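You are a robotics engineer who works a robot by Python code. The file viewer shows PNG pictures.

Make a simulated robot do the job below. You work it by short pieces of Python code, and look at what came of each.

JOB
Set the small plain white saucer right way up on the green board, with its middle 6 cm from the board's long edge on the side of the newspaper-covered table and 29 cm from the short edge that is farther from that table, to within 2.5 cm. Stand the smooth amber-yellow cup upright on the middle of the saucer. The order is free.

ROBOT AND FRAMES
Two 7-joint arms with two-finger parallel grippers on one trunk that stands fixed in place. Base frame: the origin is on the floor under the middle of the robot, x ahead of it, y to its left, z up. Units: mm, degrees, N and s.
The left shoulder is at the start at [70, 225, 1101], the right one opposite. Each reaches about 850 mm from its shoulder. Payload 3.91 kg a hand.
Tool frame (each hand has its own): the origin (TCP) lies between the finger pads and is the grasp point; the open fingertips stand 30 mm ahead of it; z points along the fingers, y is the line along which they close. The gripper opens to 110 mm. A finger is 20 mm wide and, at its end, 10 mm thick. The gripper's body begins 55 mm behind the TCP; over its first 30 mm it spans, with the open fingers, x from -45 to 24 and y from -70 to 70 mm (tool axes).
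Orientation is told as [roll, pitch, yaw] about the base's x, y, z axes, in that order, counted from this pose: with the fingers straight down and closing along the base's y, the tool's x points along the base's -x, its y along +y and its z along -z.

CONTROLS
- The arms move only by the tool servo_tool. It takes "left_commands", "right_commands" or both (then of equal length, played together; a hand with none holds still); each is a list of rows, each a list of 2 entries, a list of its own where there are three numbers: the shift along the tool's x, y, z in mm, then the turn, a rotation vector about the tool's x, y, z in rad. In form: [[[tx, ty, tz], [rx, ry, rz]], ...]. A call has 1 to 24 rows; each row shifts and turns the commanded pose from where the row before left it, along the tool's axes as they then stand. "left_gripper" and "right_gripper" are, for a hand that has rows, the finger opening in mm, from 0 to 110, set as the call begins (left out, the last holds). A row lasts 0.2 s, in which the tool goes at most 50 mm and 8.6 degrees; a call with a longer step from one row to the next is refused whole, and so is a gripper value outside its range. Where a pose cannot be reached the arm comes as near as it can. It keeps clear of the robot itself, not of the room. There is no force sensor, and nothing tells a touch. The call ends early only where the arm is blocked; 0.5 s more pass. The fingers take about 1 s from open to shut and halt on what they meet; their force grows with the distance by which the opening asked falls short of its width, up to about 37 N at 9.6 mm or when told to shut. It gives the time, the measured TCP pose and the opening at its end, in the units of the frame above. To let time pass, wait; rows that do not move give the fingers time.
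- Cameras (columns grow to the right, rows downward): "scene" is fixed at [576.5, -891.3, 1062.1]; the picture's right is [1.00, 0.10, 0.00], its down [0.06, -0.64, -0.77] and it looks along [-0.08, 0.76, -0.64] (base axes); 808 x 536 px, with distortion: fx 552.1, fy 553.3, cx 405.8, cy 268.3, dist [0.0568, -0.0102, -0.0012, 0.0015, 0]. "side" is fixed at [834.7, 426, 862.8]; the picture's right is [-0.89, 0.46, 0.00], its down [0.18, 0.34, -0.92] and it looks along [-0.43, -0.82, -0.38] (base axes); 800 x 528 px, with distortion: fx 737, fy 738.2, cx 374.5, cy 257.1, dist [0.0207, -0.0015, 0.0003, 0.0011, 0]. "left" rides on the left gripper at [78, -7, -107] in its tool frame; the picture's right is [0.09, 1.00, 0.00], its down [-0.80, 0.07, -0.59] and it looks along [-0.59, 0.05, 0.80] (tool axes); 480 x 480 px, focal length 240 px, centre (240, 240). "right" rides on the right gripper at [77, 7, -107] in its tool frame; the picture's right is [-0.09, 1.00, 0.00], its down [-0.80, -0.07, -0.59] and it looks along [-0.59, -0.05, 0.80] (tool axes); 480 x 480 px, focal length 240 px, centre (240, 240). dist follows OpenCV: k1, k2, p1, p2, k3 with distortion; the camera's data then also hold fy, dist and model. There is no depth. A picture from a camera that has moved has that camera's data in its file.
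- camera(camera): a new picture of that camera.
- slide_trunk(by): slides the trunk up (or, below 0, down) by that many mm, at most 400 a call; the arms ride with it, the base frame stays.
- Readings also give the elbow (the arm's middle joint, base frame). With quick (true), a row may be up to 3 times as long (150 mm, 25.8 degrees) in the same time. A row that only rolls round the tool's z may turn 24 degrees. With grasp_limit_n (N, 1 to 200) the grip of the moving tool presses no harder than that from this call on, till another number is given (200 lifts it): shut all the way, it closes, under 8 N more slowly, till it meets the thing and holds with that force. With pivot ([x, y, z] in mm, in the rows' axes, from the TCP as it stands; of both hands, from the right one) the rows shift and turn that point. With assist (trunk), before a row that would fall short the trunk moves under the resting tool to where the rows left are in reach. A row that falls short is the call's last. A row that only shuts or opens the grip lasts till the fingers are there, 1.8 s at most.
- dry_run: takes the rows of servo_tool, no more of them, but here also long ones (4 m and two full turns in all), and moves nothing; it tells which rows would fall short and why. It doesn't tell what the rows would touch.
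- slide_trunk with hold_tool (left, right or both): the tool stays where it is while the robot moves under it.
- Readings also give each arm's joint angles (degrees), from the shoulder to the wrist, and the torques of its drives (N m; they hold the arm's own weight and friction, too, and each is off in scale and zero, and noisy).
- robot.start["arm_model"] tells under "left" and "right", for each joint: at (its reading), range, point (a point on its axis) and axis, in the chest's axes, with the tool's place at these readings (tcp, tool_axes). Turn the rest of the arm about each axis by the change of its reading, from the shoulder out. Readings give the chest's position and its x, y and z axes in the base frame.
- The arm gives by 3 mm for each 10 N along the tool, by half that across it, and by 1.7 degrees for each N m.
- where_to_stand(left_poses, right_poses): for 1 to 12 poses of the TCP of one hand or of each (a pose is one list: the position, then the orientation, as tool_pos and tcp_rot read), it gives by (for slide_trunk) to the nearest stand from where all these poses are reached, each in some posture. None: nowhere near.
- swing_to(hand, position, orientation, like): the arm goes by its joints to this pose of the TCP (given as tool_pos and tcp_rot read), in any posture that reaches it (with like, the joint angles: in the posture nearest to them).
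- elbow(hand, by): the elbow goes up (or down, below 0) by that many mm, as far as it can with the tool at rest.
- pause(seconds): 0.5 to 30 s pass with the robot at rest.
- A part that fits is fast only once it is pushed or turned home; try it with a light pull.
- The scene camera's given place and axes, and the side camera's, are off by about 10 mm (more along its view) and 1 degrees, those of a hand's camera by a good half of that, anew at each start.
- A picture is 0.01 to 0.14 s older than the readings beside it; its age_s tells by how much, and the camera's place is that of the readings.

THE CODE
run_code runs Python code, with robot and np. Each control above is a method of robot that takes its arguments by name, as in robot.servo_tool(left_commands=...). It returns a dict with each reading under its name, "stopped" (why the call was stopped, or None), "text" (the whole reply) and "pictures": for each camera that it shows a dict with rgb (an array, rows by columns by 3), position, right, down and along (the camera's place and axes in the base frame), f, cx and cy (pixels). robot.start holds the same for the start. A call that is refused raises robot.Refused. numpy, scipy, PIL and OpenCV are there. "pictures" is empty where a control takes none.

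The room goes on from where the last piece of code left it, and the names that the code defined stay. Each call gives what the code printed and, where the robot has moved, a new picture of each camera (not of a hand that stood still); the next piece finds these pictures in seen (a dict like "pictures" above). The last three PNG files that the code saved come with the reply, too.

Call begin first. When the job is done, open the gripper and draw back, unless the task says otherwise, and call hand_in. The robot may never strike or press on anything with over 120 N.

Request:
begin()

```text
The code runs in /workdir/runs/start0.
time: 0.0
left_tool_pos: [374.5, -18.3, 749.5]
left_tcp_rot: [0.1, 0.2, 0.1]
left_opening: 109.7
left_joint angles: [5.3, -3.5, -38.9, 108.4, 1.5, -114.8, 37.7]
left_joint torques: [7.7, -8.68, 0.04, 7.9, 0.12, 0.01, 0.07]
left_elbow: [108.9, 196.7, 806.0]
right_tool_pos: [322.7, -376.9, 710.7]
right_tcp_rot: [-0.1, 0.0, 0.2]
right_opening: 109.8
right_joint angles: [-11.5, 72.4, -4.2, 116.1, -83.2, -22.7, 113.5]
right_joint torques: [5.51, 11.05, 6.76, 3.55, -0.01, -0.12, 0.0]
right_elbow: [72.2, -510.0, 1006.0]
trunk travel left (down, up): [-596.0, 344.0]
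chest position: [1.3, -0.4, 1103.5]
chest axes: [[1.0, 0.0002, -0.0012], [-0.0002, 1.0, 0.001], [0.0012, -0.001, 1.0]]
at 0 s; pictures: scene, right, left, side
```

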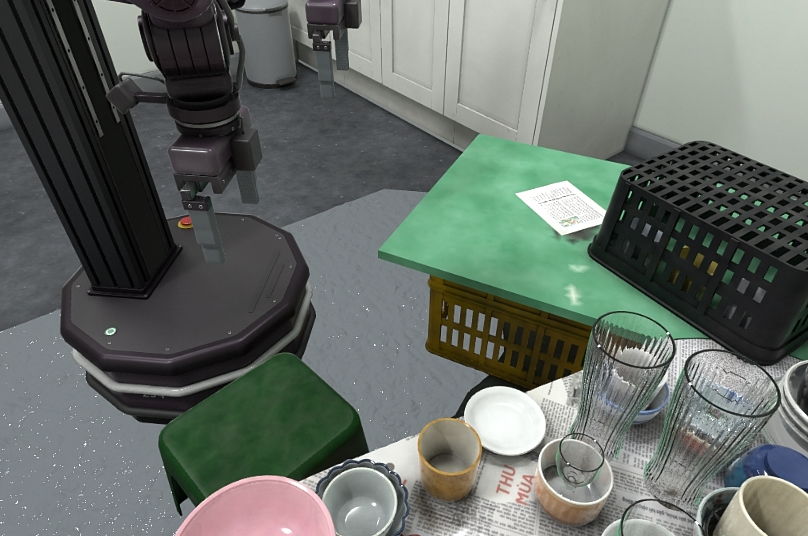

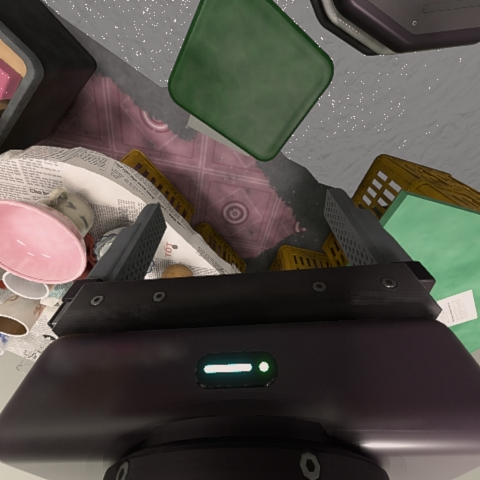

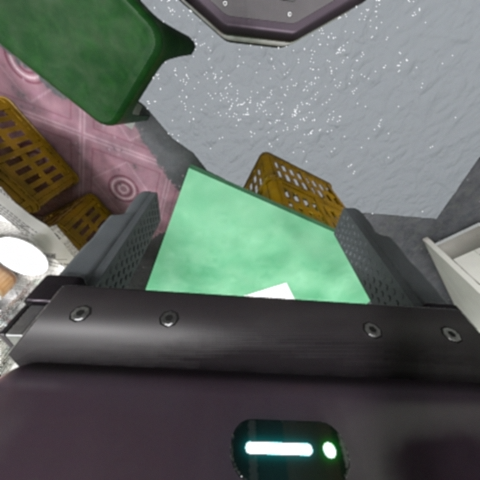

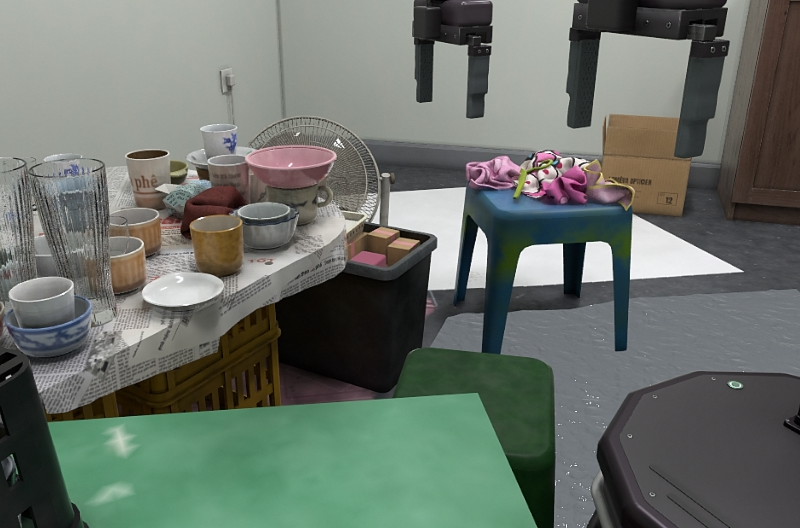

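```python
import cv2, json
from PIL import Image
S=robot.start
print(S.keys())
for k,v in S['pictures'].items():
    print(k,{a:(b if a!='rgb' else b.shape) for a,b in v.items()})
print(S['arm_model'])
def save(p,name,scale=2,box=None):
    im=Image.fromarray(p['rgb'] if isinstance(p,dict) else p)
    if box: im=im.crop(box)
    im=im.resize((int(im.width*scale),int(im.height*scale)),Image.LANCZOS); im.save(name)
save(S['pictures']['scene'],'a.png',2)
save(S['pictures']['side'],'b.png',2)
```

```text
dict_keys(['stopped', 'text', 'time', 'left_tool_pos', 'left_tcp_rot', 'left_opening', 'left_joint angles', 'left_joint torques', 'left_elbow', 'right_tool_pos', 'right_tcp_rot', 'right_opening', 'right_joint angles', 'right_joint torques', 'right_elbow', 'trunk travel left (down, up)', 'chest position', 'chest axes', 'pictures', 'arm_model'])
scene {'position': array([ 576.5, -891.3, 1062.1]), 'right': array([0.9952, 0.0982, 0.    ]), 'down': array([ 0.0632, -0.6409, -0.765 ]), 'along': array([-0.0751,  0.7613, -0.644 ]), 'f': 552.1, 'cx': 405.8, 'cy': 268.3, 'fy': 553.3, 'dist': array([ 0.0568, -0.0102, -0.0012,  0.0015,  0.    ]), 'model': 'radial', 'age_s': 0.045, 'rgb': (536, 808, 3)}
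right {'position': array([ 245.4, -370.6,  816.4]), 'right': array([ 8.630e-02,  9.962e-01, -2.000e-04]), 'down': array([ 0.801 , -0.0693,  0.5947]), 'along': array([ 0.5924, -0.0515, -0.804 ]), 'f': 239.8, 'cx': 240.0, 'cy': 240.0, 'age_s': 0.051, 'rgb': (480, 480, 3)}
left {'position': array([297.1, -24.1, 856.2]), 'right': array([-8.770e-02,  9.962e-01,  7.000e-04]), 'down': array([0.8023, 0.0702, 0.5928]), 'along': array([ 0.5905,  0.0526, -0.8054]), 'f': 239.8, 'cx': 240.0, 'cy': 240.0, 'age_s': 0.016, 'rgb': (480, 480, 3)}
side {'position': array([834.7, 426. , 862.8]), 'right': array([-0.8864,  0.4629,  0.    ]), 'down': array([ 0.177 ,  0.3389, -0.924 ]), 'along': array([-0.4277, -0.8191, -0.3824]), 'f': 737.0, 'cx': 374.5, 'cy': 257.1, 'fy': 738.2, 'dist': array([ 0.0207, -0.0015,  0.0003,  0.0011,  0.    ]), 'model': 'radial', 'age_s': 0.038, 'rgb': (528, 800, 3)}
{'left': {'at': [5.33, -3.52, -38.93, 108.42, 1.47, -114.77, 37.74], 'range': [[-66.0, 170.0], [-23.0, 147.0], [-147.0, 147.0], [2.0, 144.0], [-84.0, 84.0], [-115.0, 115.0], [-172.0, 172.0]], 'point': [[68.7, 156.1, -1.9], [68.7, 226.1, -1.9], [77.1, 220.5, -91.4], [112.2, 194.9, -297.8], [318.9, 25.8, -196.1], [372.7, -15.9, -164.6], [372.8, -15.9, -219.6]], 'axis': [[0.0, -1.0, 0.001], [0.9956, 0.0001, 0.0941], [-0.0939, 0.0623, 0.9936], [-0.6301, -0.7764, -0.0109], [-0.3327, 0.2573, 0.9073], [-0.6119, -0.7909, -0.0001], [-0.0014, 0.001, 1.0]], 'slides': [False, False, False, False, False, False, False], 'tcp': [373.0, -16.1, -354.6], 'tool_axes': [[-1.0, -0.0001, -0.0014], [-0.0001, 1.0, -0.001], [0.0014, -0.001, -1.0]]}, 'right': {'at': [-11.48, 72.38, -4.21, 116.07, -83.21, -22.68, 113.51], 'range': [[-66.0, 170.0], [-23.0, 147.0], [-147.0, 147.0], [2.0, 144.0], [-84.0, 84.0], [-115.0, 115.0], [-172.0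, 172.0]], 'point': [[68.7, -153.9, -1.6], [68.7, -223.9, -1.5], [63.3, -309.7, -28.1], [70.0, -509.5, -95.5], [331.6, -401.4, -134.2], [320.1, -375.1, -203.5], [320.2, -375.3, -258.5]], 'axis': [[0.0, -1.0, 0.001], [-0.9802, 0.0002, 0.1978], [-0.0599, -0.9534, -0.2957], [0.26, -0.3009, 0.9175], [0.3698, -0.8467, -0.3825], [0.9165, 0.4, 0.0004], [0.0017, -0.0029, -1.0]], 'slides': [False, False, False, False, False, False, False], 'tcp': [320.5, -375.6, -393.5], 'tool_axes': [[-1.0, -0.0012, -0.0017], [-0.0012, 1.0, -0.0029], [0.0017, -0.0029, -1.0]]}}
at 0 s; pictures: a.png, b.png
```

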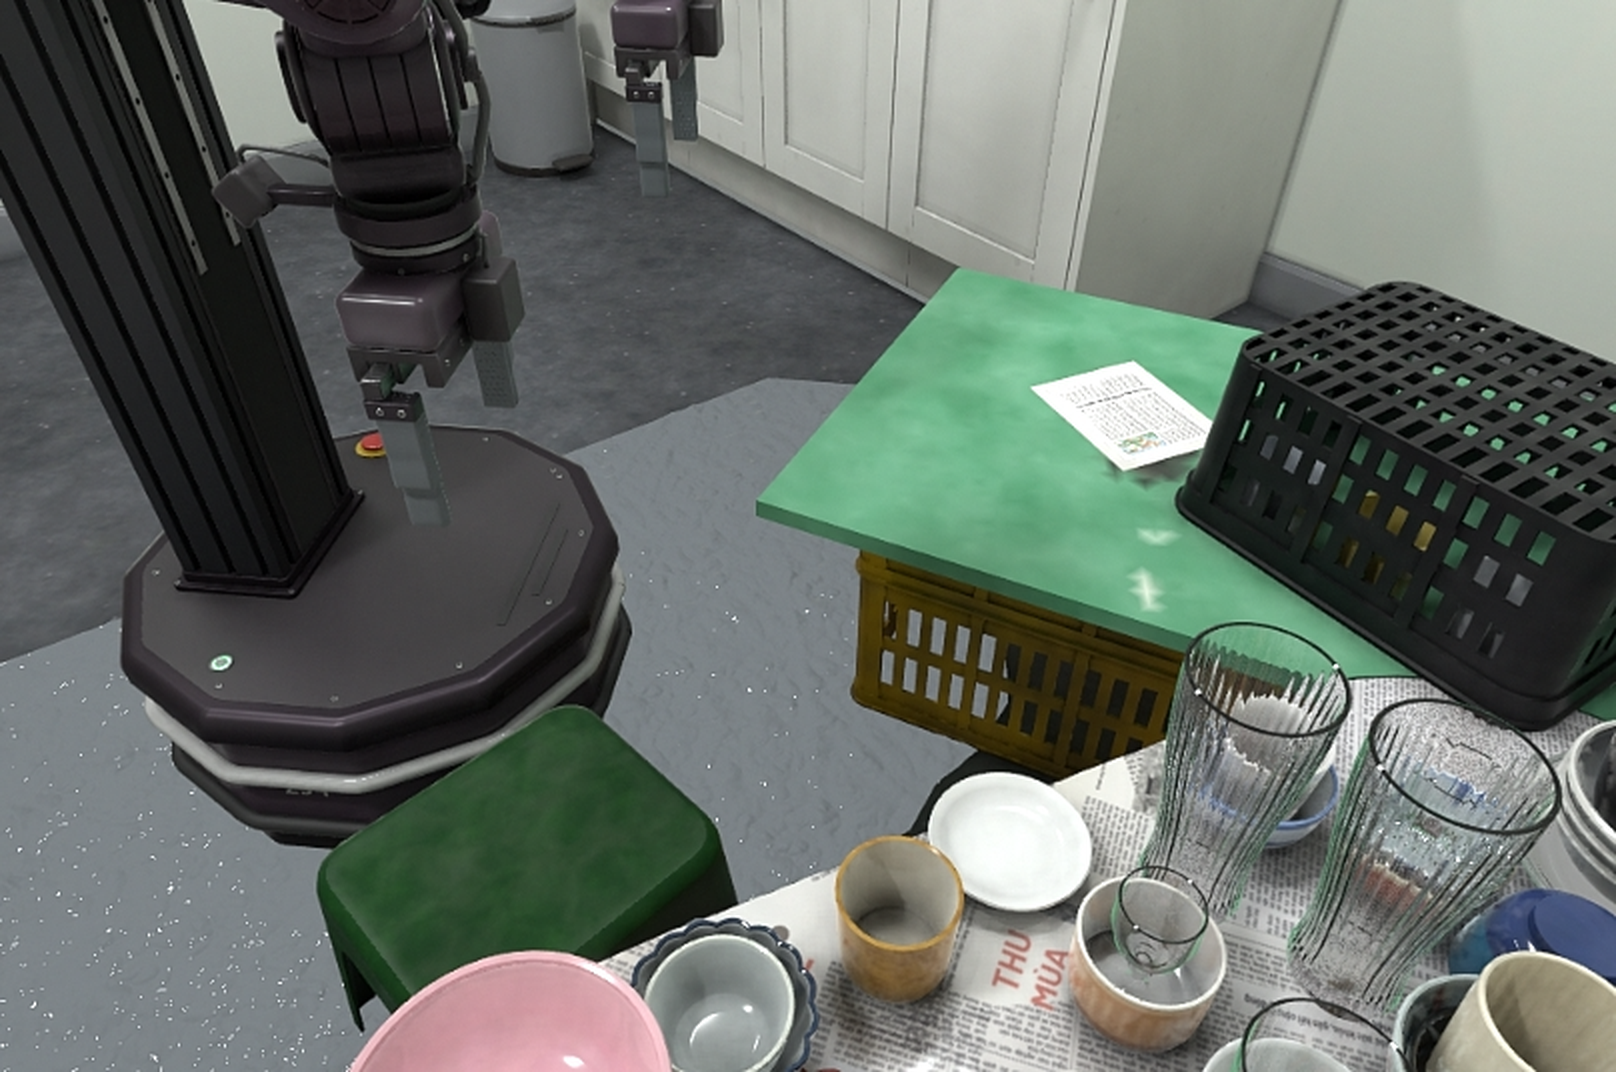

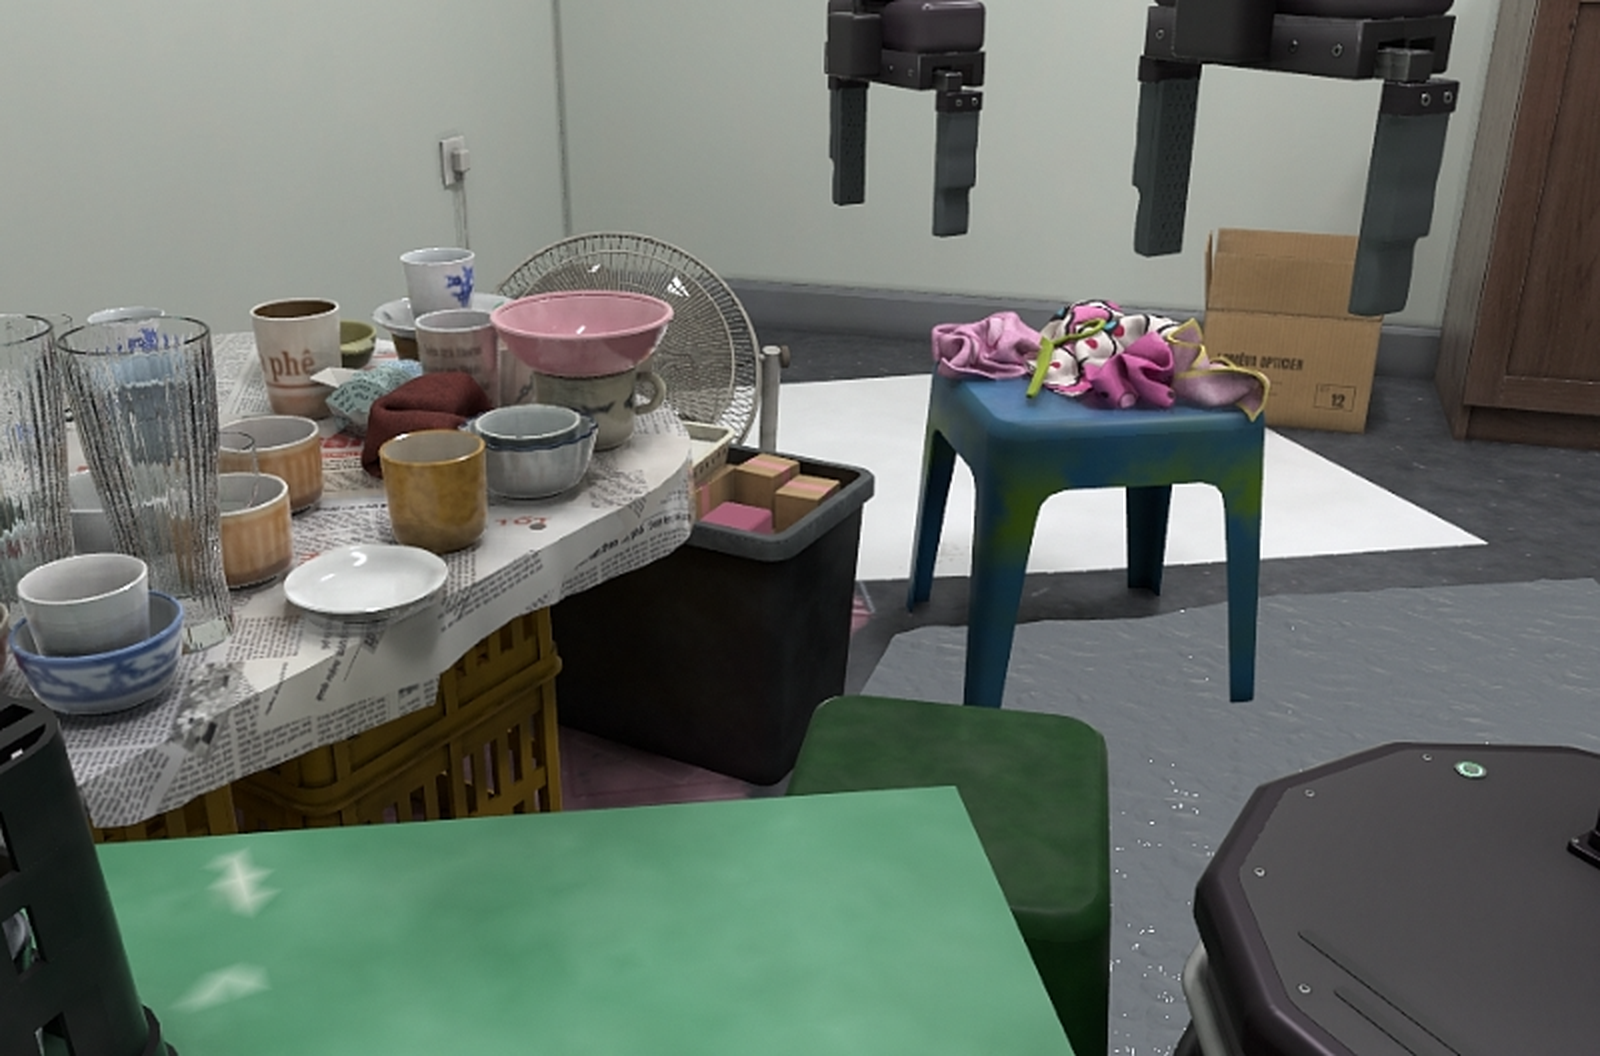

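```python
from scipy.spatial.transform import Rotation as Rot
from scipy.optimize import least_squares
np.set_printoptions(precision=1,suppress=True,linewidth=150)
def Kd(p):
    K=np.array([[p['f'],0,p['cx']],[0,p.get('fy',p['f']),p['cy']],[0,0,1.]])
    d=np.array(p.get('dist',np.zeros(5)),float)
    return K,d
def Rc(p): return np.array([p['right'],p['down'],p['along']],float)
def ray(p,uv):
    K,d=Kd(p)
    n=cv2.undistortPoints(np.array([[uv]],float),K,d)[0,0]
    v=Rc(p).T@np.array([n[0],n[1],1.]); return np.array(p['position'],float),v/np.linalg.norm(v)
def proj(p,X):
    X=np.atleast_2d(np.array(X,float)); K,d=Kd(p)
    c=(X-p['position'])@Rc(p).T
    return cv2.projectPoints(c.reshape(-1,1,3),np.zeros(3),np.zeros(3),K,d)[0].reshape(-1,2)
def onz(p,uv,z):
    o,v=ray(p,uv); return o+v*(z-o[2])/v[2]
def tri(obs):
    A=np.zeros((3,3));b=np.zeros(3);R=[]
    for p,uv in obs:
        o,v=ray(p,uv);M=np.eye(3)-np.outer(v,v);A+=M;b+=M@o;R.append((M,o))
    X=np.linalg.solve(A,b)
    return X,np.array([np.linalg.norm(M@(X-o)) for M,o in R])
P0=S['pictures']
print('corner',tri([(P0['scene'],(378.5,251)),(P0['side'],(478,393.5)),(P0['left'],(189.5,167)),(P0['right'],(401,192))]))
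print('corner',tri([(P0['left'],(189.5,167)),(P0['right'],(401,192))]))
print('corner',tri([(P0['scene'],(378.5,251)),(P0['side'],(478,393.5))]))
print('saucer',tri([(P0['scene'],(504.7,421)),(P0['side'],(183,290))]))
print('cup',tri([(P0['scene'],(450,446)),(P0['side'],(216.5,223))]))
print('glass1 top',tri([(P0['scene'],(633,340)),(P0['side'],(67,168))]))
print('mark',tri([(P0['scene'],(573,295)),(P0['side'],(120,440))]))
print('mark2',tri([(P0['scene'],(579,268)),(P0['side'],(113,493))]))
print('pink',tri([(P0['scene'],(256,530)),(P0['side'],(291,157))]))
```

```text
corner (array([ 446.9, -104. ,  437.1]), array([3.4, 9.5, 6.5, 6.2]))
corner (array([ 455.5, -102. ,  423.8]), array([1.5, 1.5]))
corner (array([ 443.4, -103.9,  437.5]), array([6.3, 6.3]))
saucer (array([ 656.9, -462.6,  456. ]), array([4.4, 4.4]))
cup (array([ 586.1, -539.9,  511.3]), array([5.6, 5.6]))
glass1 top (array([ 769.1, -474.8,  631.7]), array([3.1, 3.1]))
mark (array([ 782.3, -195.7,  439.1]), array([2.3, 2.3]))
mark2 (array([ 801.2, -123.9,  438.5]), array([2.9, 2.9]))
pink (array([ 416.7, -670. ,  555.1]), array([1.6, 1.6]))
at 0 s; pictures: none, as the robot has not moved
```

```python
R0=np.diag([-1.,1,-1])
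def rpy2R(r): return Rot.from_euler('xyz',r,degrees=True).as_matrix()@R0
def R2rpy(R): return Rot.from_matrix(R@R0).as_euler('xyz',degrees=True)
last=dict(S)
def pose(h): return np.array(last[h+'_tool_pos'],float),rpy2R(last[h+'_tcp_rot'])
def rows_between(p0,Ra,p1,Rb,step=30,astep=6,ease=True):
    p1=np.array(p1,float)
    rv=Rot.from_matrix(Ra.T@Rb).as_rotvec()
    n=max(1,int(np.ceil(max(np.linalg.norm(p1-p0)/step,np.degrees(np.linalg.norm(rv))/astep))))
    w=np.ones(n)
    if ease and n>=2: w=np.r_[0.33,0.67,np.ones(n-2),0.67,0.33]
    s=np.r_[0,np.cumsum(w)/w.sum()]
    rows=[]
    for i in range(len(w)):
        Ri=Ra@Rot.from_rotvec(rv*s[i]).as_matrix()
        d=Ri.T@((p1-p0)*(s[i+1]-s[i]))
        rows.append([[float(x) for x in d],[float(x) for x in rv*(s[i+1]-s[i])]])
    return rows
def upd(r):
    for k,v in r.items():
        if k not in('pictures','text'): last[k]=v
    return r
def show(h):
    print(h,'pos',np.array(last[h+'_tool_pos']),'rot',np.array(last[h+'_tcp_rot']),'open',last[h+'_opening'],'q',np.array(last[h+'_joint angles']),'elb',np.array(last[h+'_elbow']),'stopped',last.get('stopped'),'t',last['time'])
def move(h,p1,rot=None,step=30,astep=6,grip=None,dry=False,**kw):
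    p0,Ra=pose(h)
    Rb=Ra if rot is None else (rot if np.shape(rot)==(3,3) else rpy2R(rot))
    rows=rows_between(p0,Ra,p1,Rb,step,astep)
    if dry:
        rows=rows_between(p0,Ra,p1,Rb,max(step,np.linalg.norm(np.array(p1)-p0)/18),max(astep,8))
        r=robot.dry_run(**{h+'_commands':rows}); print(r['text']); return r
    for i in range(0,len(rows),24):
        a={h+'_commands':rows[i:i+24]}; a.update(kw)
        if grip is not None: a[h+'_gripper']=grip
        r=upd(robot.servo_tool(**a))
        if r['stopped']: print('STOPPED',r['text']); break
    show(h); return r
move('right',[520,-450,690],[0,0,0],dry=True)
move('left',[560,-60,700],[0,0,0],dry=True)
```

```text
every row is in reach
left hand would fall short: row 4, 5, 6, 7, 8, 9 (row 4: the arm would meet the robot's body; short by 19.0 mm and 0.0 degrees; another posture of the arm reaches the last pose; with assist the robot looks for a place from which the rows are in reach)
at 0 s; pictures: scene, side
```

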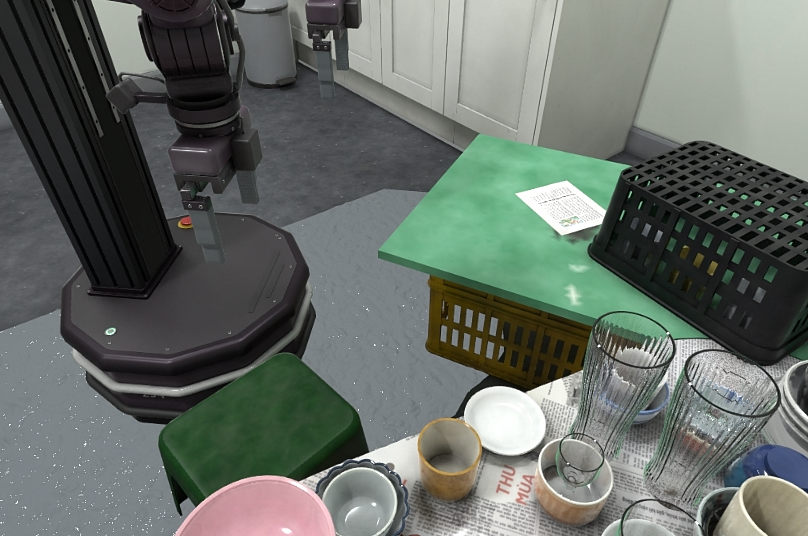

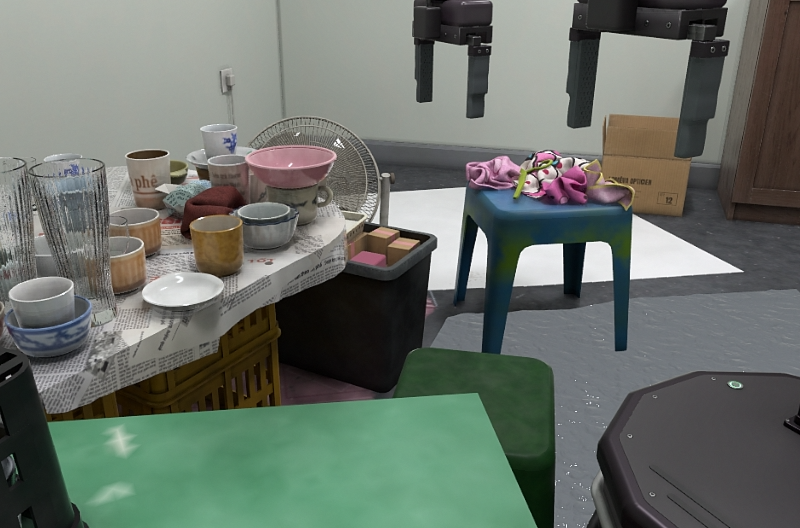

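```python
move('left',[380,300,900],[0,0,30],dry=True)
move('left',[380,250,850],[0,0,0],dry=True)
for poses in ([[657,-462,470,0,0,0],[586,-540,480,0,0,0],[741,-139,450,0,0,0]],[[657,-462,470,0,0,0],[586,-540,480,0,0,0],[741,-139,450,0,0,0],[741,-139,600,0,0,0],[657,-462,620,0,0,0]]):
    r=robot.where_to_stand(right_poses=poses); print(r['text'])
print(last['left_tool_pos'])
```

```text
left hand would fall short: row 1, 2, 3, 4, 5, 6, 7, 8, 9, 10, 11, 12, 13, 14 (row 1: joint 6 at its end (1 is at the shoulder); short by 4.0 mm and 0.0 degrees; another posture of the arm reaches the last pose; with assist the robot looks for a place from which the rows are in reach)
left hand would fall short: row 2, 3, 4, 5, 6, 7, 8, 9, 10, 11, 12 (row 2: joint 6 at its end (1 is at the shoulder); short by 16.0 mm and 0.0 degrees; another posture of the arm reaches the last pose; with assist the robot looks for a place from which the rows are in reach)
by: None
by: None
[374.5, -18.3, 749.5]
at 0 s; pictures: scene, side
```

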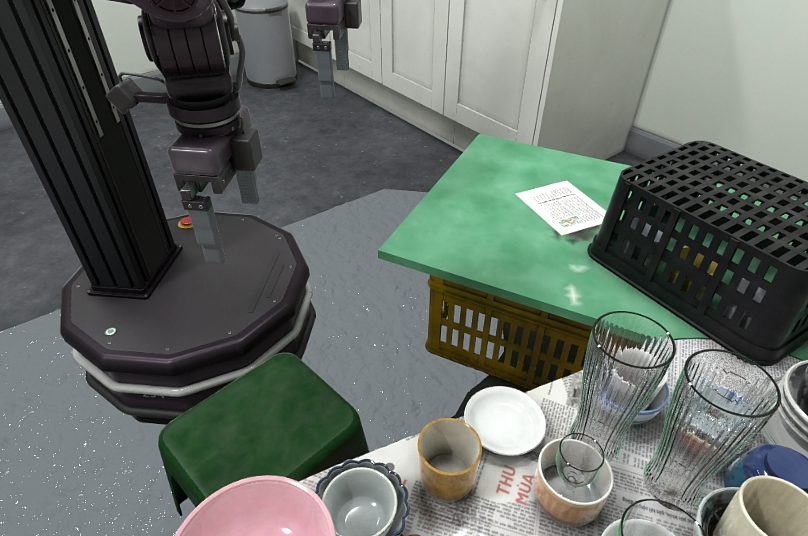

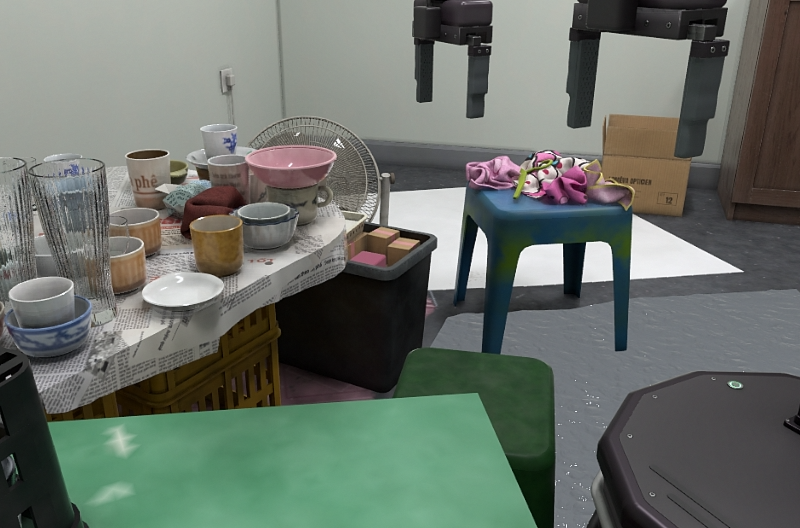

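```python
AM=S['arm_model']
def fk(h,q,chest=None,joints=False):
    m=AM[h]; R=np.eye(3); t=np.zeros(3); pts=[]
    for i in range(7):
        a=np.array(m['axis'][i]);a/=np.linalg.norm(a);p=np.array(m['point'][i])
        pts.append(R@p+t)
        Ri=Rot.from_rotvec(a*np.radians(q[i]-m['at'][i])).as_matrix()
        t=R@(p-Ri@p)+t; R=R@Ri
    c=np.array(last['chest position'] if chest is None else chest,float)
    P=R@np.array(m['tcp'])+t+c; Rt=R@np.array(m['tool_axes']).T
    if joints: return P,Rt,np.array(pts)+c
    return P,Rt
def ik(h,P,R,cz,q0=None,n=12,seed=0):
    rg=np.array(AM[h]['range']);rs=np.random.RandomState(seed);out=[]
    for k in range(n):
        q=np.clip(np.array(q0,float),rg[:,0]+1.1,rg[:,1]-1.1) if (q0 is not None and k==0) else rs.uniform(rg[:,0]+2,rg[:,1]-2)
        def f(q):
            p,Rt=fk(h,q,[1.3,-.4,cz])
            return np.r_[p-P,200*Rot.from_matrix(Rt.T@R).as_rotvec()]
        s=least_squares(f,q,bounds=(rg[:,0]+1,rg[:,1]-1),max_nfev=60)
        out.append((np.linalg.norm(s.fun),s.x))
    out.sort(key=lambda x:x[0]);return out
for h in('left','right'):
    P,Rt,J=fk(h,last[h+'_joint angles'],joints=True);print(P,R2rpy(Rt));print(J, np.linalg.norm(np.diff(J,axis=0),axis=1))
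for pit in (-15,-25,-35,-45,-60,-75):
    for nm,P in(('saucer',[657,-462,460]),('cup',[586,-540,480]),('tgt',[741,-139,450])):
        r=robot.where_to_stand(right_poses=[P+[0,pit,0]]); print(pit,nm,r['text'],end=' | ')
    print()
```

```text
[374.1 -16.2 748.5] [-0. -0.  0.]
[[  70.   155.7 1101.6]
 [  70.   225.7 1101.6]
 [  78.4  220.1 1012.1]
 [ 113.4  194.6  805.7]
 [ 320.2   25.6  907.1]
 [ 374.1  -16.1  938.5]
 [ 374.1  -16.   883.5]] [ 70.   90.1 210.9 285.8  75.   55. ]
[ 321.8 -376.   710.1] [-0.2 -0.1  0.1]
[[  70.  -154.3 1101.9]
 [  70.  -224.3 1102. ]
 [  64.6 -310.1 1075.4]
 [  71.3 -509.9 1008.1]
 [ 332.8 -401.7  969.4]
 [ 321.3 -375.4  900.1]
 [ 321.4 -375.7  845.1]] [ 70.   90.  211.  285.7  75.   55. ]
-15 saucer by: -400.0 | -15 cup by: -400.0 | -15 tgt by: None | 
-25 saucer by: -400.0 | -25 cup by: -400.0 | -25 tgt by: -400.0 | 
-35 saucer by: -500.0 | -35 cup by: -400.0 | -35 tgt by: -500.0 | 
-45 saucer by: -400.0 | -45 cup by: -300.0 | -45 tgt by: -500.0 | 
-60 saucer by: -400.0 | -60 cup by: -300.0 | -60 tgt by: -500.0 | 
-75 saucer by: -400.0 | -75 cup by: -300.0 | -75 tgt by: -500.0 |
at 0 s; pictures: scene, side
```

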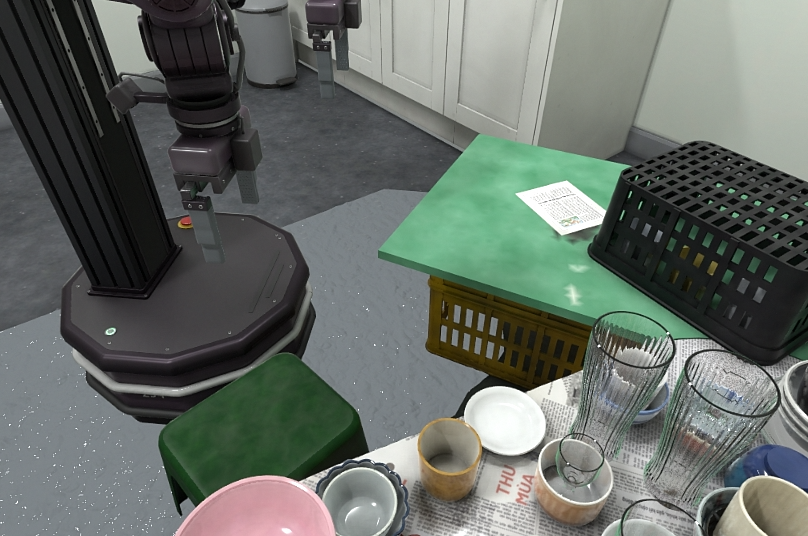

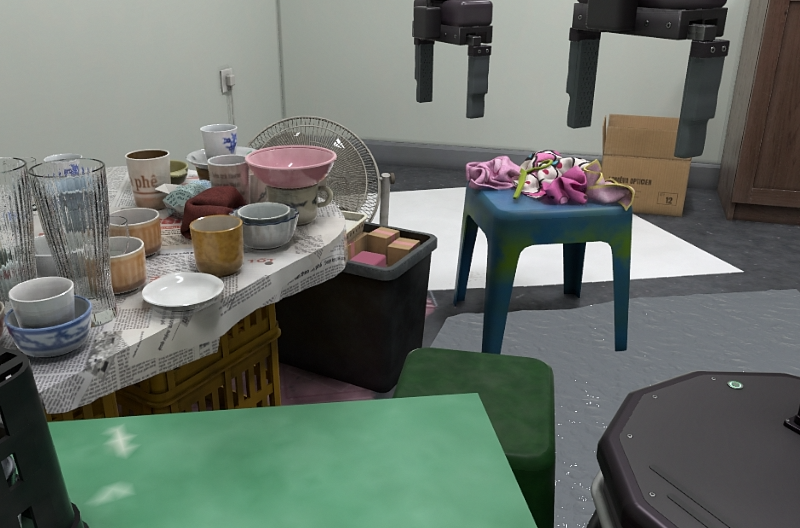

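```python
sol=ik('left',np.array([430,250,950.]),rpy2R([0,-30,-15]),1103.5,q0=last['left_joint angles'],n=8)
for e,q in sol[:8]: print(round(e,1),q,fk('left',q,joints=True)[2][3])
```

```text
0.0 [ 147.3   75.3 -132.1  136.6  -68.6   -1.8  134.5] [ 130.1  512.2 1170.1]
23.0 [   6.8  -12.4   10.9  142.1    0.1 -114.   -28. ] [124.6 164.5 812.3]
23.0 [   6.8  -12.4   10.9  142.1    0.1 -114.   -28. ] [124.6 164.6 812.3]
23.0 [   6.8  -12.4   10.9  142.1    0.1 -114.   -28. ] [124.6 164.5 812.3]
94.3 [ -27.2  146.    40.   143.   -61.4  -10.  -171. ] [ 200.4  383.1 1322.2]
200.6 [ -36.3  146.   -19.5   84.6   69.6   64.6 -170.1] [ 230.   399.2 1288. ]
247.4 [  24.4  -22.    46.6  123.7   83.  -114.   171. ] [199.9 126.5 849.2]
422.0 [-65.  -22.  -96.1 143.   51.2  49.3 171. ] [-176.1   94.8  988.9]
at 0 s; pictures: none, as the robot has not moved
```

```python
for P,r in(([520,230,950],[0,-45,-15]),([520,250,1000],[0,-60,-15]),([480,300,1000],[0,-70,0]),([500,150,850],[0,-30,-15])):
    print(P,r); move('left',P,r,dry=True)
    sol=ik('left',np.array(P,float),rpy2R(r),1103.5,q0=last['left_joint angles'],n=1)
    for e,q in sol[:8]: print(round(e,1),q,fk('left',q,joints=True)[2][3])
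```

```text
[520, 230, 950] [0, -45, -15]
left hand would fall short: row 5, 6, 7, 8, 9, 10, 11, 12, 13, 14 (row 5: the arm would meet the robot's body; short by 30.0 mm and 4.0 degrees; another posture of the arm reaches the last pose; with assist the robot looks for a place from which the rows are in reach)
0.0 [  15.2   -8.1    3.8  128.8   25.7 -102.   -43.3] [167.6 184.5 820.2]
[520, 250, 1000] [0, -60, -15]
left hand would fall short: row 6, 7, 8, 9, 10, 11, 12, 13, 14, 15, 16 (row 6: the arm would meet the robot's body; short by 28.0 mm and 4.0 degrees; another posture of the arm reaches the last pose; with assist the robot looks for a place from which the rows are in reach)
0.0 [ 20.2 -21.8  12.7 133.5  32.1 -96.7 -63.1] [185.4 118.1 845.6]
[480, 300, 1000] [0, -70, 0]
left hand would fall short: row 15, 16 (row 15: the arm would meet the robot's body; short by 14.0 mm and 3.0 degrees; another posture of the arm reaches the last pose; with assist the robot looks for a place from which the rows are in reach)
0.0 [  20.7  -21.6   10.2  141.5   81.4  -84.  -104.5] [187.7 118.1 846.7]
[500, 150, 850] [0, -30, -15]
left hand would fall short: row 4, 5, 6, 7, 8, 9, 10 (row 4: the arm would meet the robot's body; short by 10.0 mm and 1.0 degrees; another posture of the arm reaches the last pose; with assist the robot looks for a place from which the rows are in reach)
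0.0 [   8.4    5.2  -18.   122.3   31.8 -100.2  -25.8] [132.7 246.4 808.2]
at 0 s; pictures: scene, side
```

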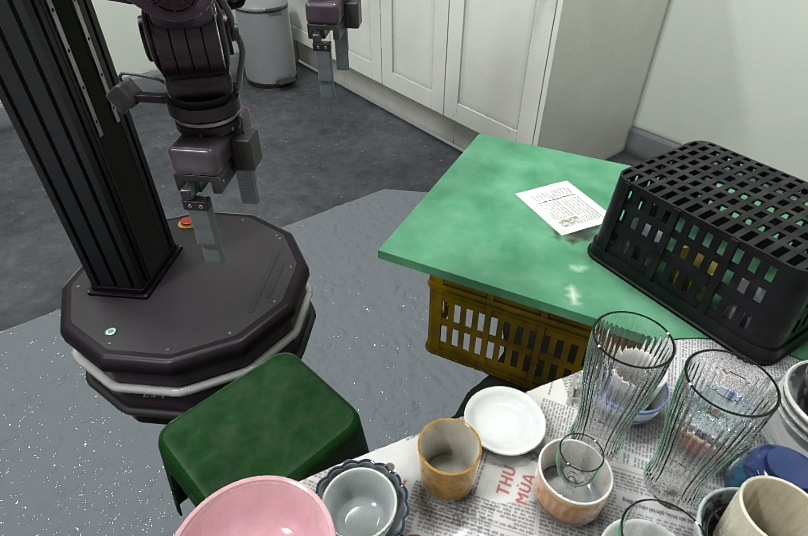

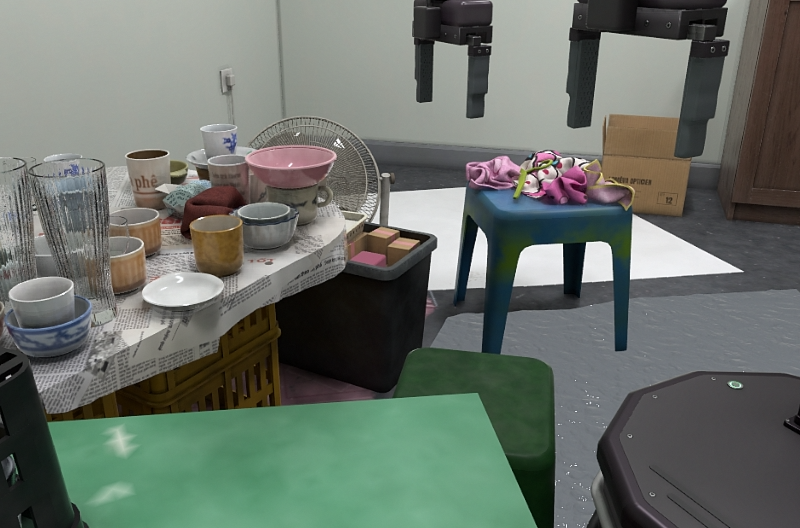

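```python
sol=ik('left',np.array([560,260,1000.]),rpy2R([0,-40,-20]),1103.5,q0=[20,20,-10,115,20,-95,-20],n=1)
print(sol, fk('left',sol[0][1],joints=True)[2])
try:
    r=upd(robot.swing_to(hand='left',position=[560,260,1000],orientation=[0,-40,-20],like=[float(x) for x in sol[0][1]])); print(r['text'])
except robot.Refused as e: print('refused',e)
```

```text
[(np.float64(8.820751898436719e-07), array([  33.5,   -5.8,   11.4,  115.9,   19.1, -114. ,  -45.1]))] [[  70.   155.7 1101.6]
 [  70.   225.7 1101.6]
 [ 119.5  216.5 1026.9]
 [ 251.5  199.1  863.4]
 [ 412.2  262.2 1091.1]
 [ 445.3  301.8 1145.6]
 [ 478.5  289.7 1103.4]]
refused it found no way there; nothing moved
at 0 s; pictures: scene, side
```

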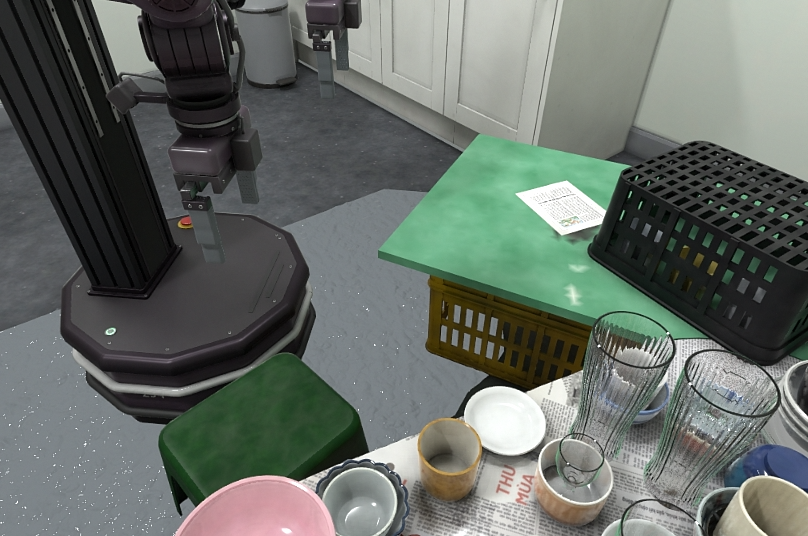

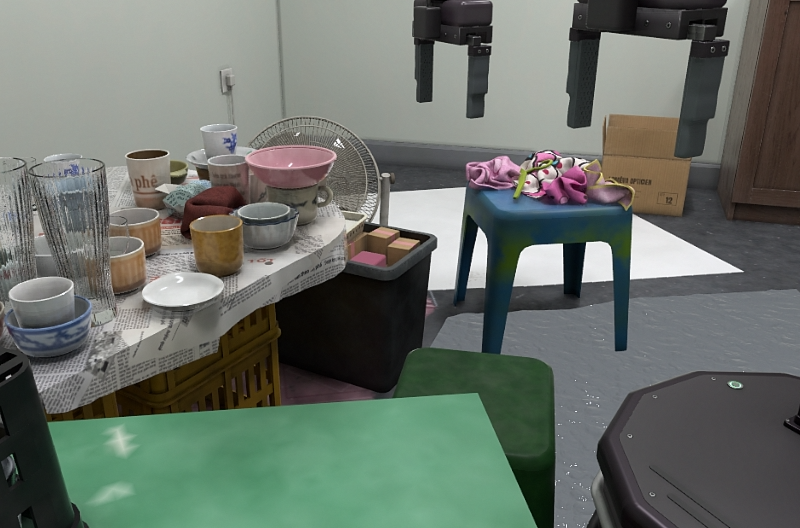

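```python
r=upd(robot.elbow(hand='left',by=180)); print(r['text'])
for P,r in(([520,230,950],[0,-45,-15]),([560,260,1000],[0,-40,-20]),([480,300,1000],[0,-70,0]),([500,150,850],[0,-30,-15])):
    print(P,r); move('left',P,r,dry=True)
```

```text
time: 0.7
left_tool_pos: [374.1, -18.2, 749.0]
left_tcp_rot: [0.1, 0.2, 0.1]
left_opening: 109.7
left_joint angles: [5.3, -3.5, -39.0, 108.4, 1.5, -114.8, 37.8]
left_joint torques: [7.51, -8.6, 0.23, 7.99, 0.12, 0.02, 0.04]
left_elbow: [113.2, 194.0, 804.9]
left hand out of reach, approached as far as the arm can: row 1
right_tool_pos: [322.2, -376.7, 711.1]
right_tcp_rot: [0.0, 0.1, 0.2]
right_opening: 109.8
right_joint angles: [-11.6, 72.4, -4.1, 116.1, -83.3, -22.6, 113.6]
right_joint torques: [5.98, 11.13, 6.75, 3.62, -0.06, -0.14, -0.03]
right_elbow: [71.7, -511.6, 1009.5]
trunk travel left (down, up): [-596.0, 344.0]
chest position: [1.3, -0.4, 1103.5]
chest axes: [[1.0, -0.0001, -0.0012], [0.0001, 1.0, 0.001], [0.0012, -0.001, 1.0]]
[520, 230, 950] [0, -45, -15]
left hand would fall short: row 5, 6, 7, 8, 9, 10, 11, 12, 13, 14 (row 5: the arm would meet the robot's body; short by 30.0 mm and 4.0 degrees; another posture of the arm reaches the last pose; with assist the robot looks for a place from which the rows are in reach)
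[560, 260, 1000] [0, -40, -20]
left hand would fall short: row 3, 4, 5, 6, 7, 8, 9, 10, 11, 12, 13, 14, 15, 16 (row 3: the arm would meet the robot's body; short by 29.0 mm and 3.0 degrees; another posture of the arm reaches the last pose; with assist the robot looks for a place from which the rows are in reach)
[480, 300, 1000] [0, -70, 0]
left hand would fall short: row 15, 16 (row 15: the arm would meet the robot's body; short by 13.0 mm and 2.0 degrees; another posture of the arm reaches the last pose; with assist the robot looks for a place from which the rows are in reach)
[500, 150, 850] [0, -30, -15]
left hand would fall short: row 4, 5, 6, 7, 8, 9, 10 (row 4: the arm would meet the robot's body; short by 10.0 mm and 1.0 degrees; another posture of the arm reaches the last pose; with assist the robot looks for a place from which the rows are in reach)
at 1 s; pictures: scene, side
```

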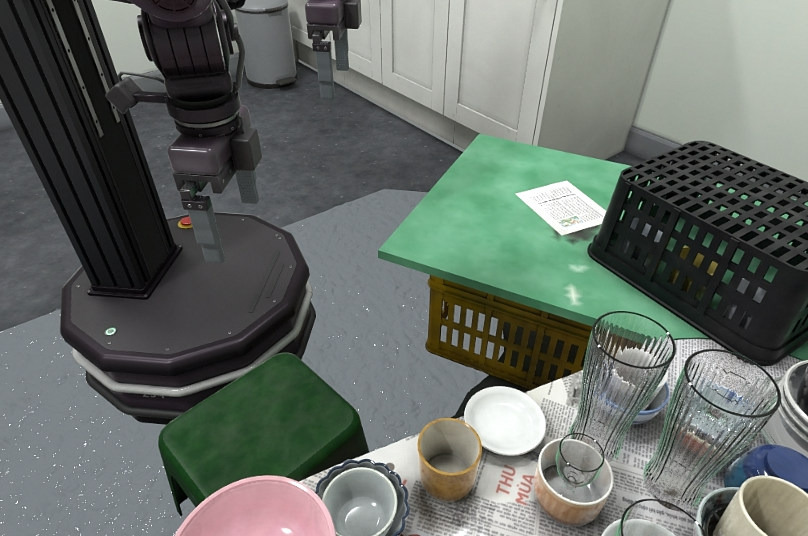

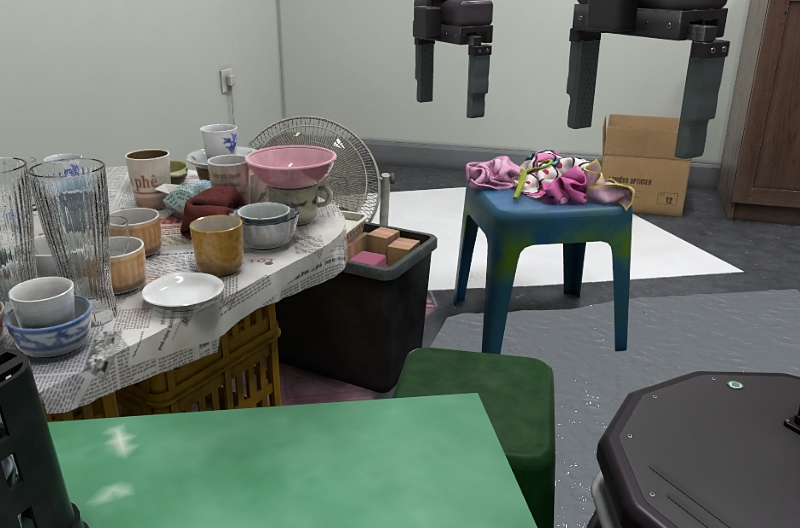

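```python
def path_rows(h,wps,step=45,astep=8,ease=False):
    p0,Ra=pose(h); rows=[]
    for P,r in wps:
        Rb=r if np.shape(r)==(3,3) else rpy2R(r)
        rows+=rows_between(p0,Ra,np.array(P,float),Rb,step,astep,ease); p0,Ra=np.array(P,float),Rb
    return rows
def dry(h,wps,step=70,astep=14):
    rows=path_rows(h,wps,step,astep)
    r=robot.dry_run(**{h+'_commands':rows}); print(len(rows),r['text']); return r
dry('left',[([470,30,770],[0,-45,-10]),([600,220,950],[0,-65,-10])])
dry('left',[([470,30,770],[0,-45,-10]),([560,220,800],[0,-45,-10])])
dry('left',[([470,30,770],[0,-60,0]),([600,260,1000],[0,-75,0])])
```

```text
9 every row is in reach
8 every row is in reach
11 every row is in reach
at 1 s; pictures: scene, side
```

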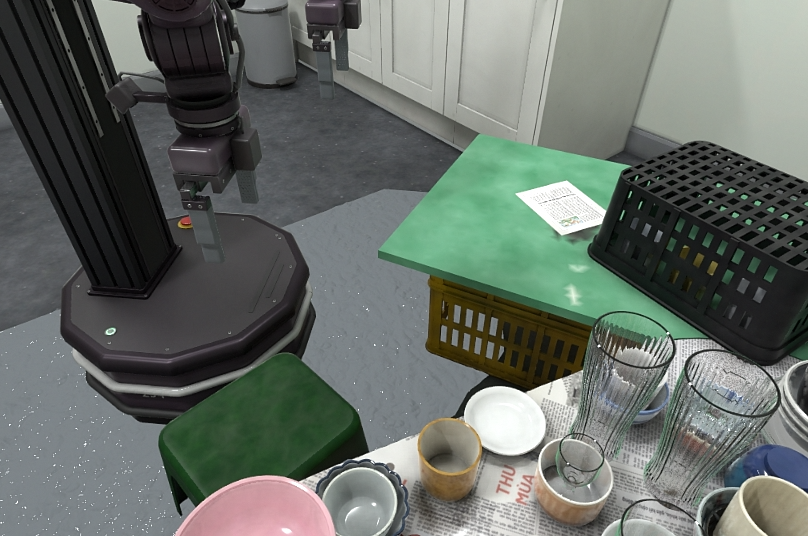

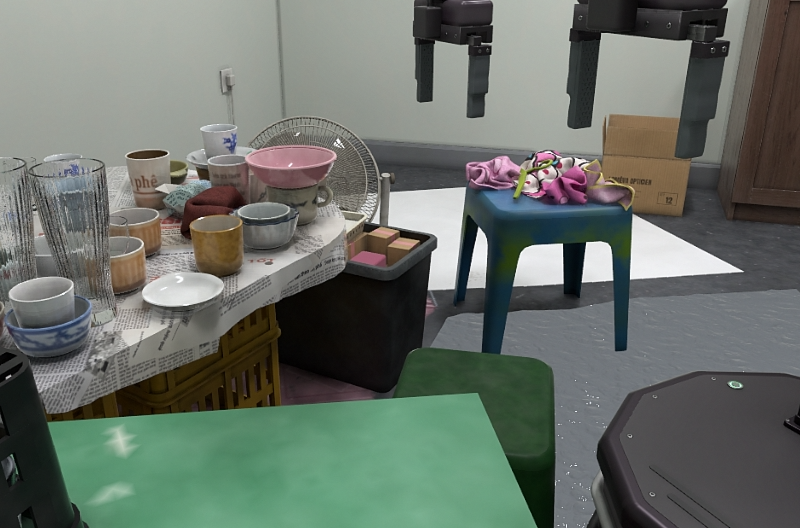

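```python
PICS={}
def snap(name,cams=('right',)):
    for c in cams:
        r=robot.camera(camera=c); PICS[name+'_'+c]=r['pictures'][c]
move('left',[450,20,765],[0,-35,-8])
snap('L1',('left','scene','side'))
save(PICS['L1_left'],'a.png',2)
```

```text
left pos [449.3  21.8 765.7] rot [ -0.2 -35.1  -7.9] open 109.7 q [ 13.3  23.3 -50.2 118.4  -0.7 -83.4  48.2] elb [148.3 328.  830. ] stopped None t 3.4
at 3 s; pictures: scene, left, side, a.png
```

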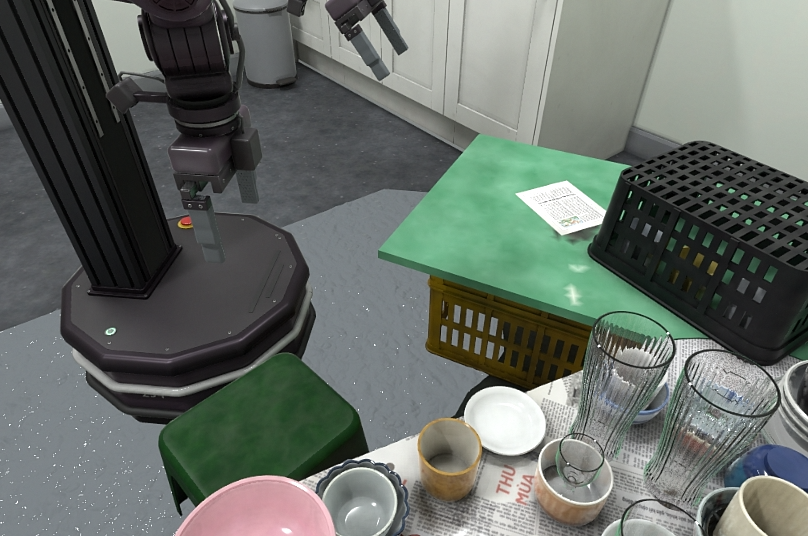

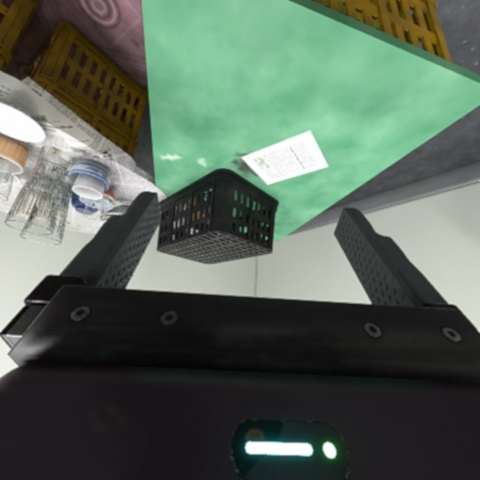

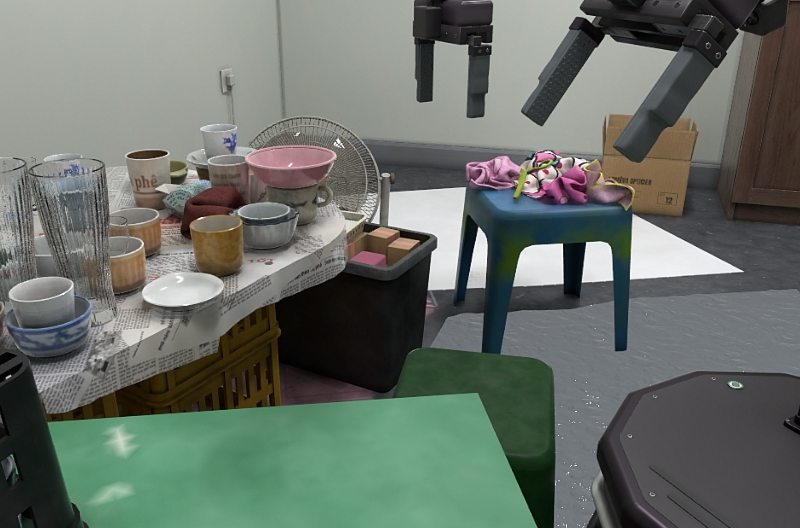

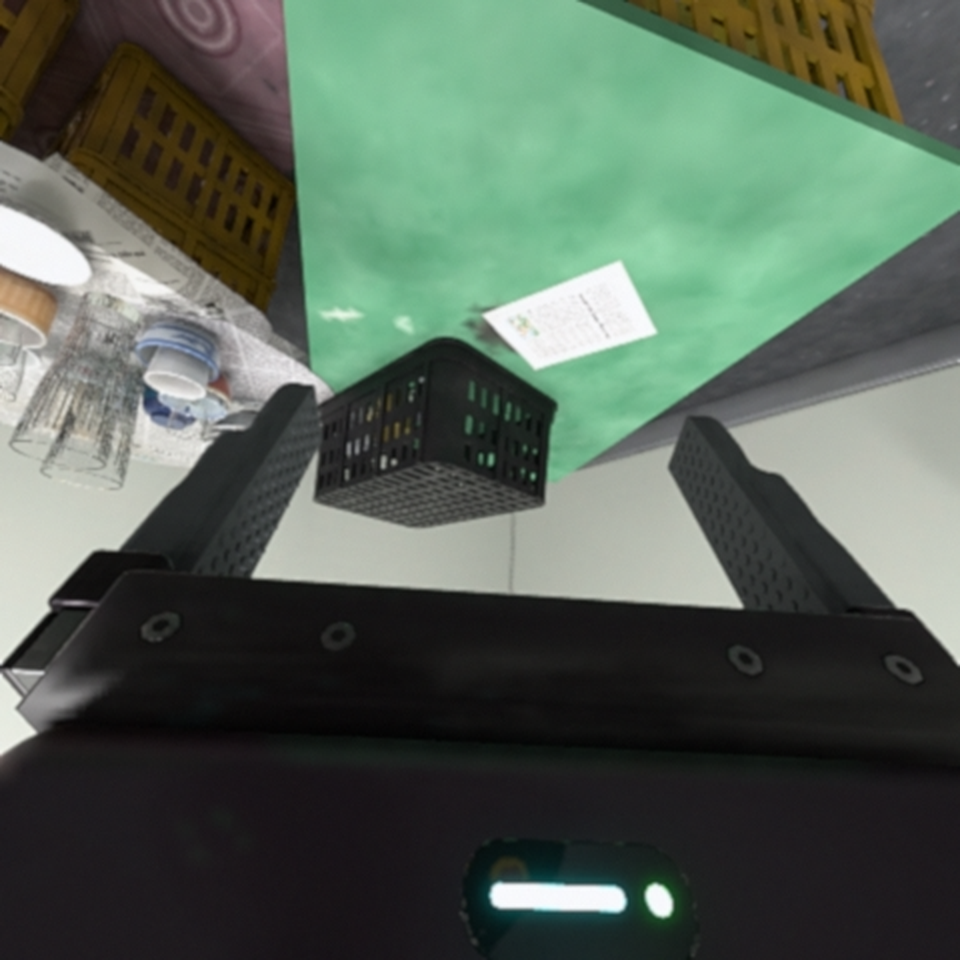

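```python
move('left',[470,30,770],[0,-60,0])
move('left',[600,300,1020],[0,-80,10],step=40)
move('right',[520,-450,690],[0,0,0])
snap('R1',('right','scene','side'))
save(PICS['R1_right'],'a.png',2)
```

```text
left pos [471.9  29.1 771.9] rot [  0.5 -60.   -0.3] open 109.7 q [  73.6   27.1 -124.2  114.8   32.   -84.1   88.2] elb [ 329.4  349.1 1013.3] stopped None t 5.3
left pos [ 601.8  299.4 1017.2] rot [ -0.2 -80.    9.6] open 109.7 q [ 83.   77.6 -90.9 123.3  -3.9 -55.   94.7] elb [ 155.3  511.8 1089.2] stopped None t 8.1
right pos [ 519.  -450.4  687.6] rot [0.  0.1 0.2] open 109.8 q [ 58.8  54.2 -65.9  58.3 -78.8 -14.   88.9] elb [ 236.9 -457.8 1009.1] stopped None t 11.2
at 11 s; pictures: scene, right, left, side, a.png
```

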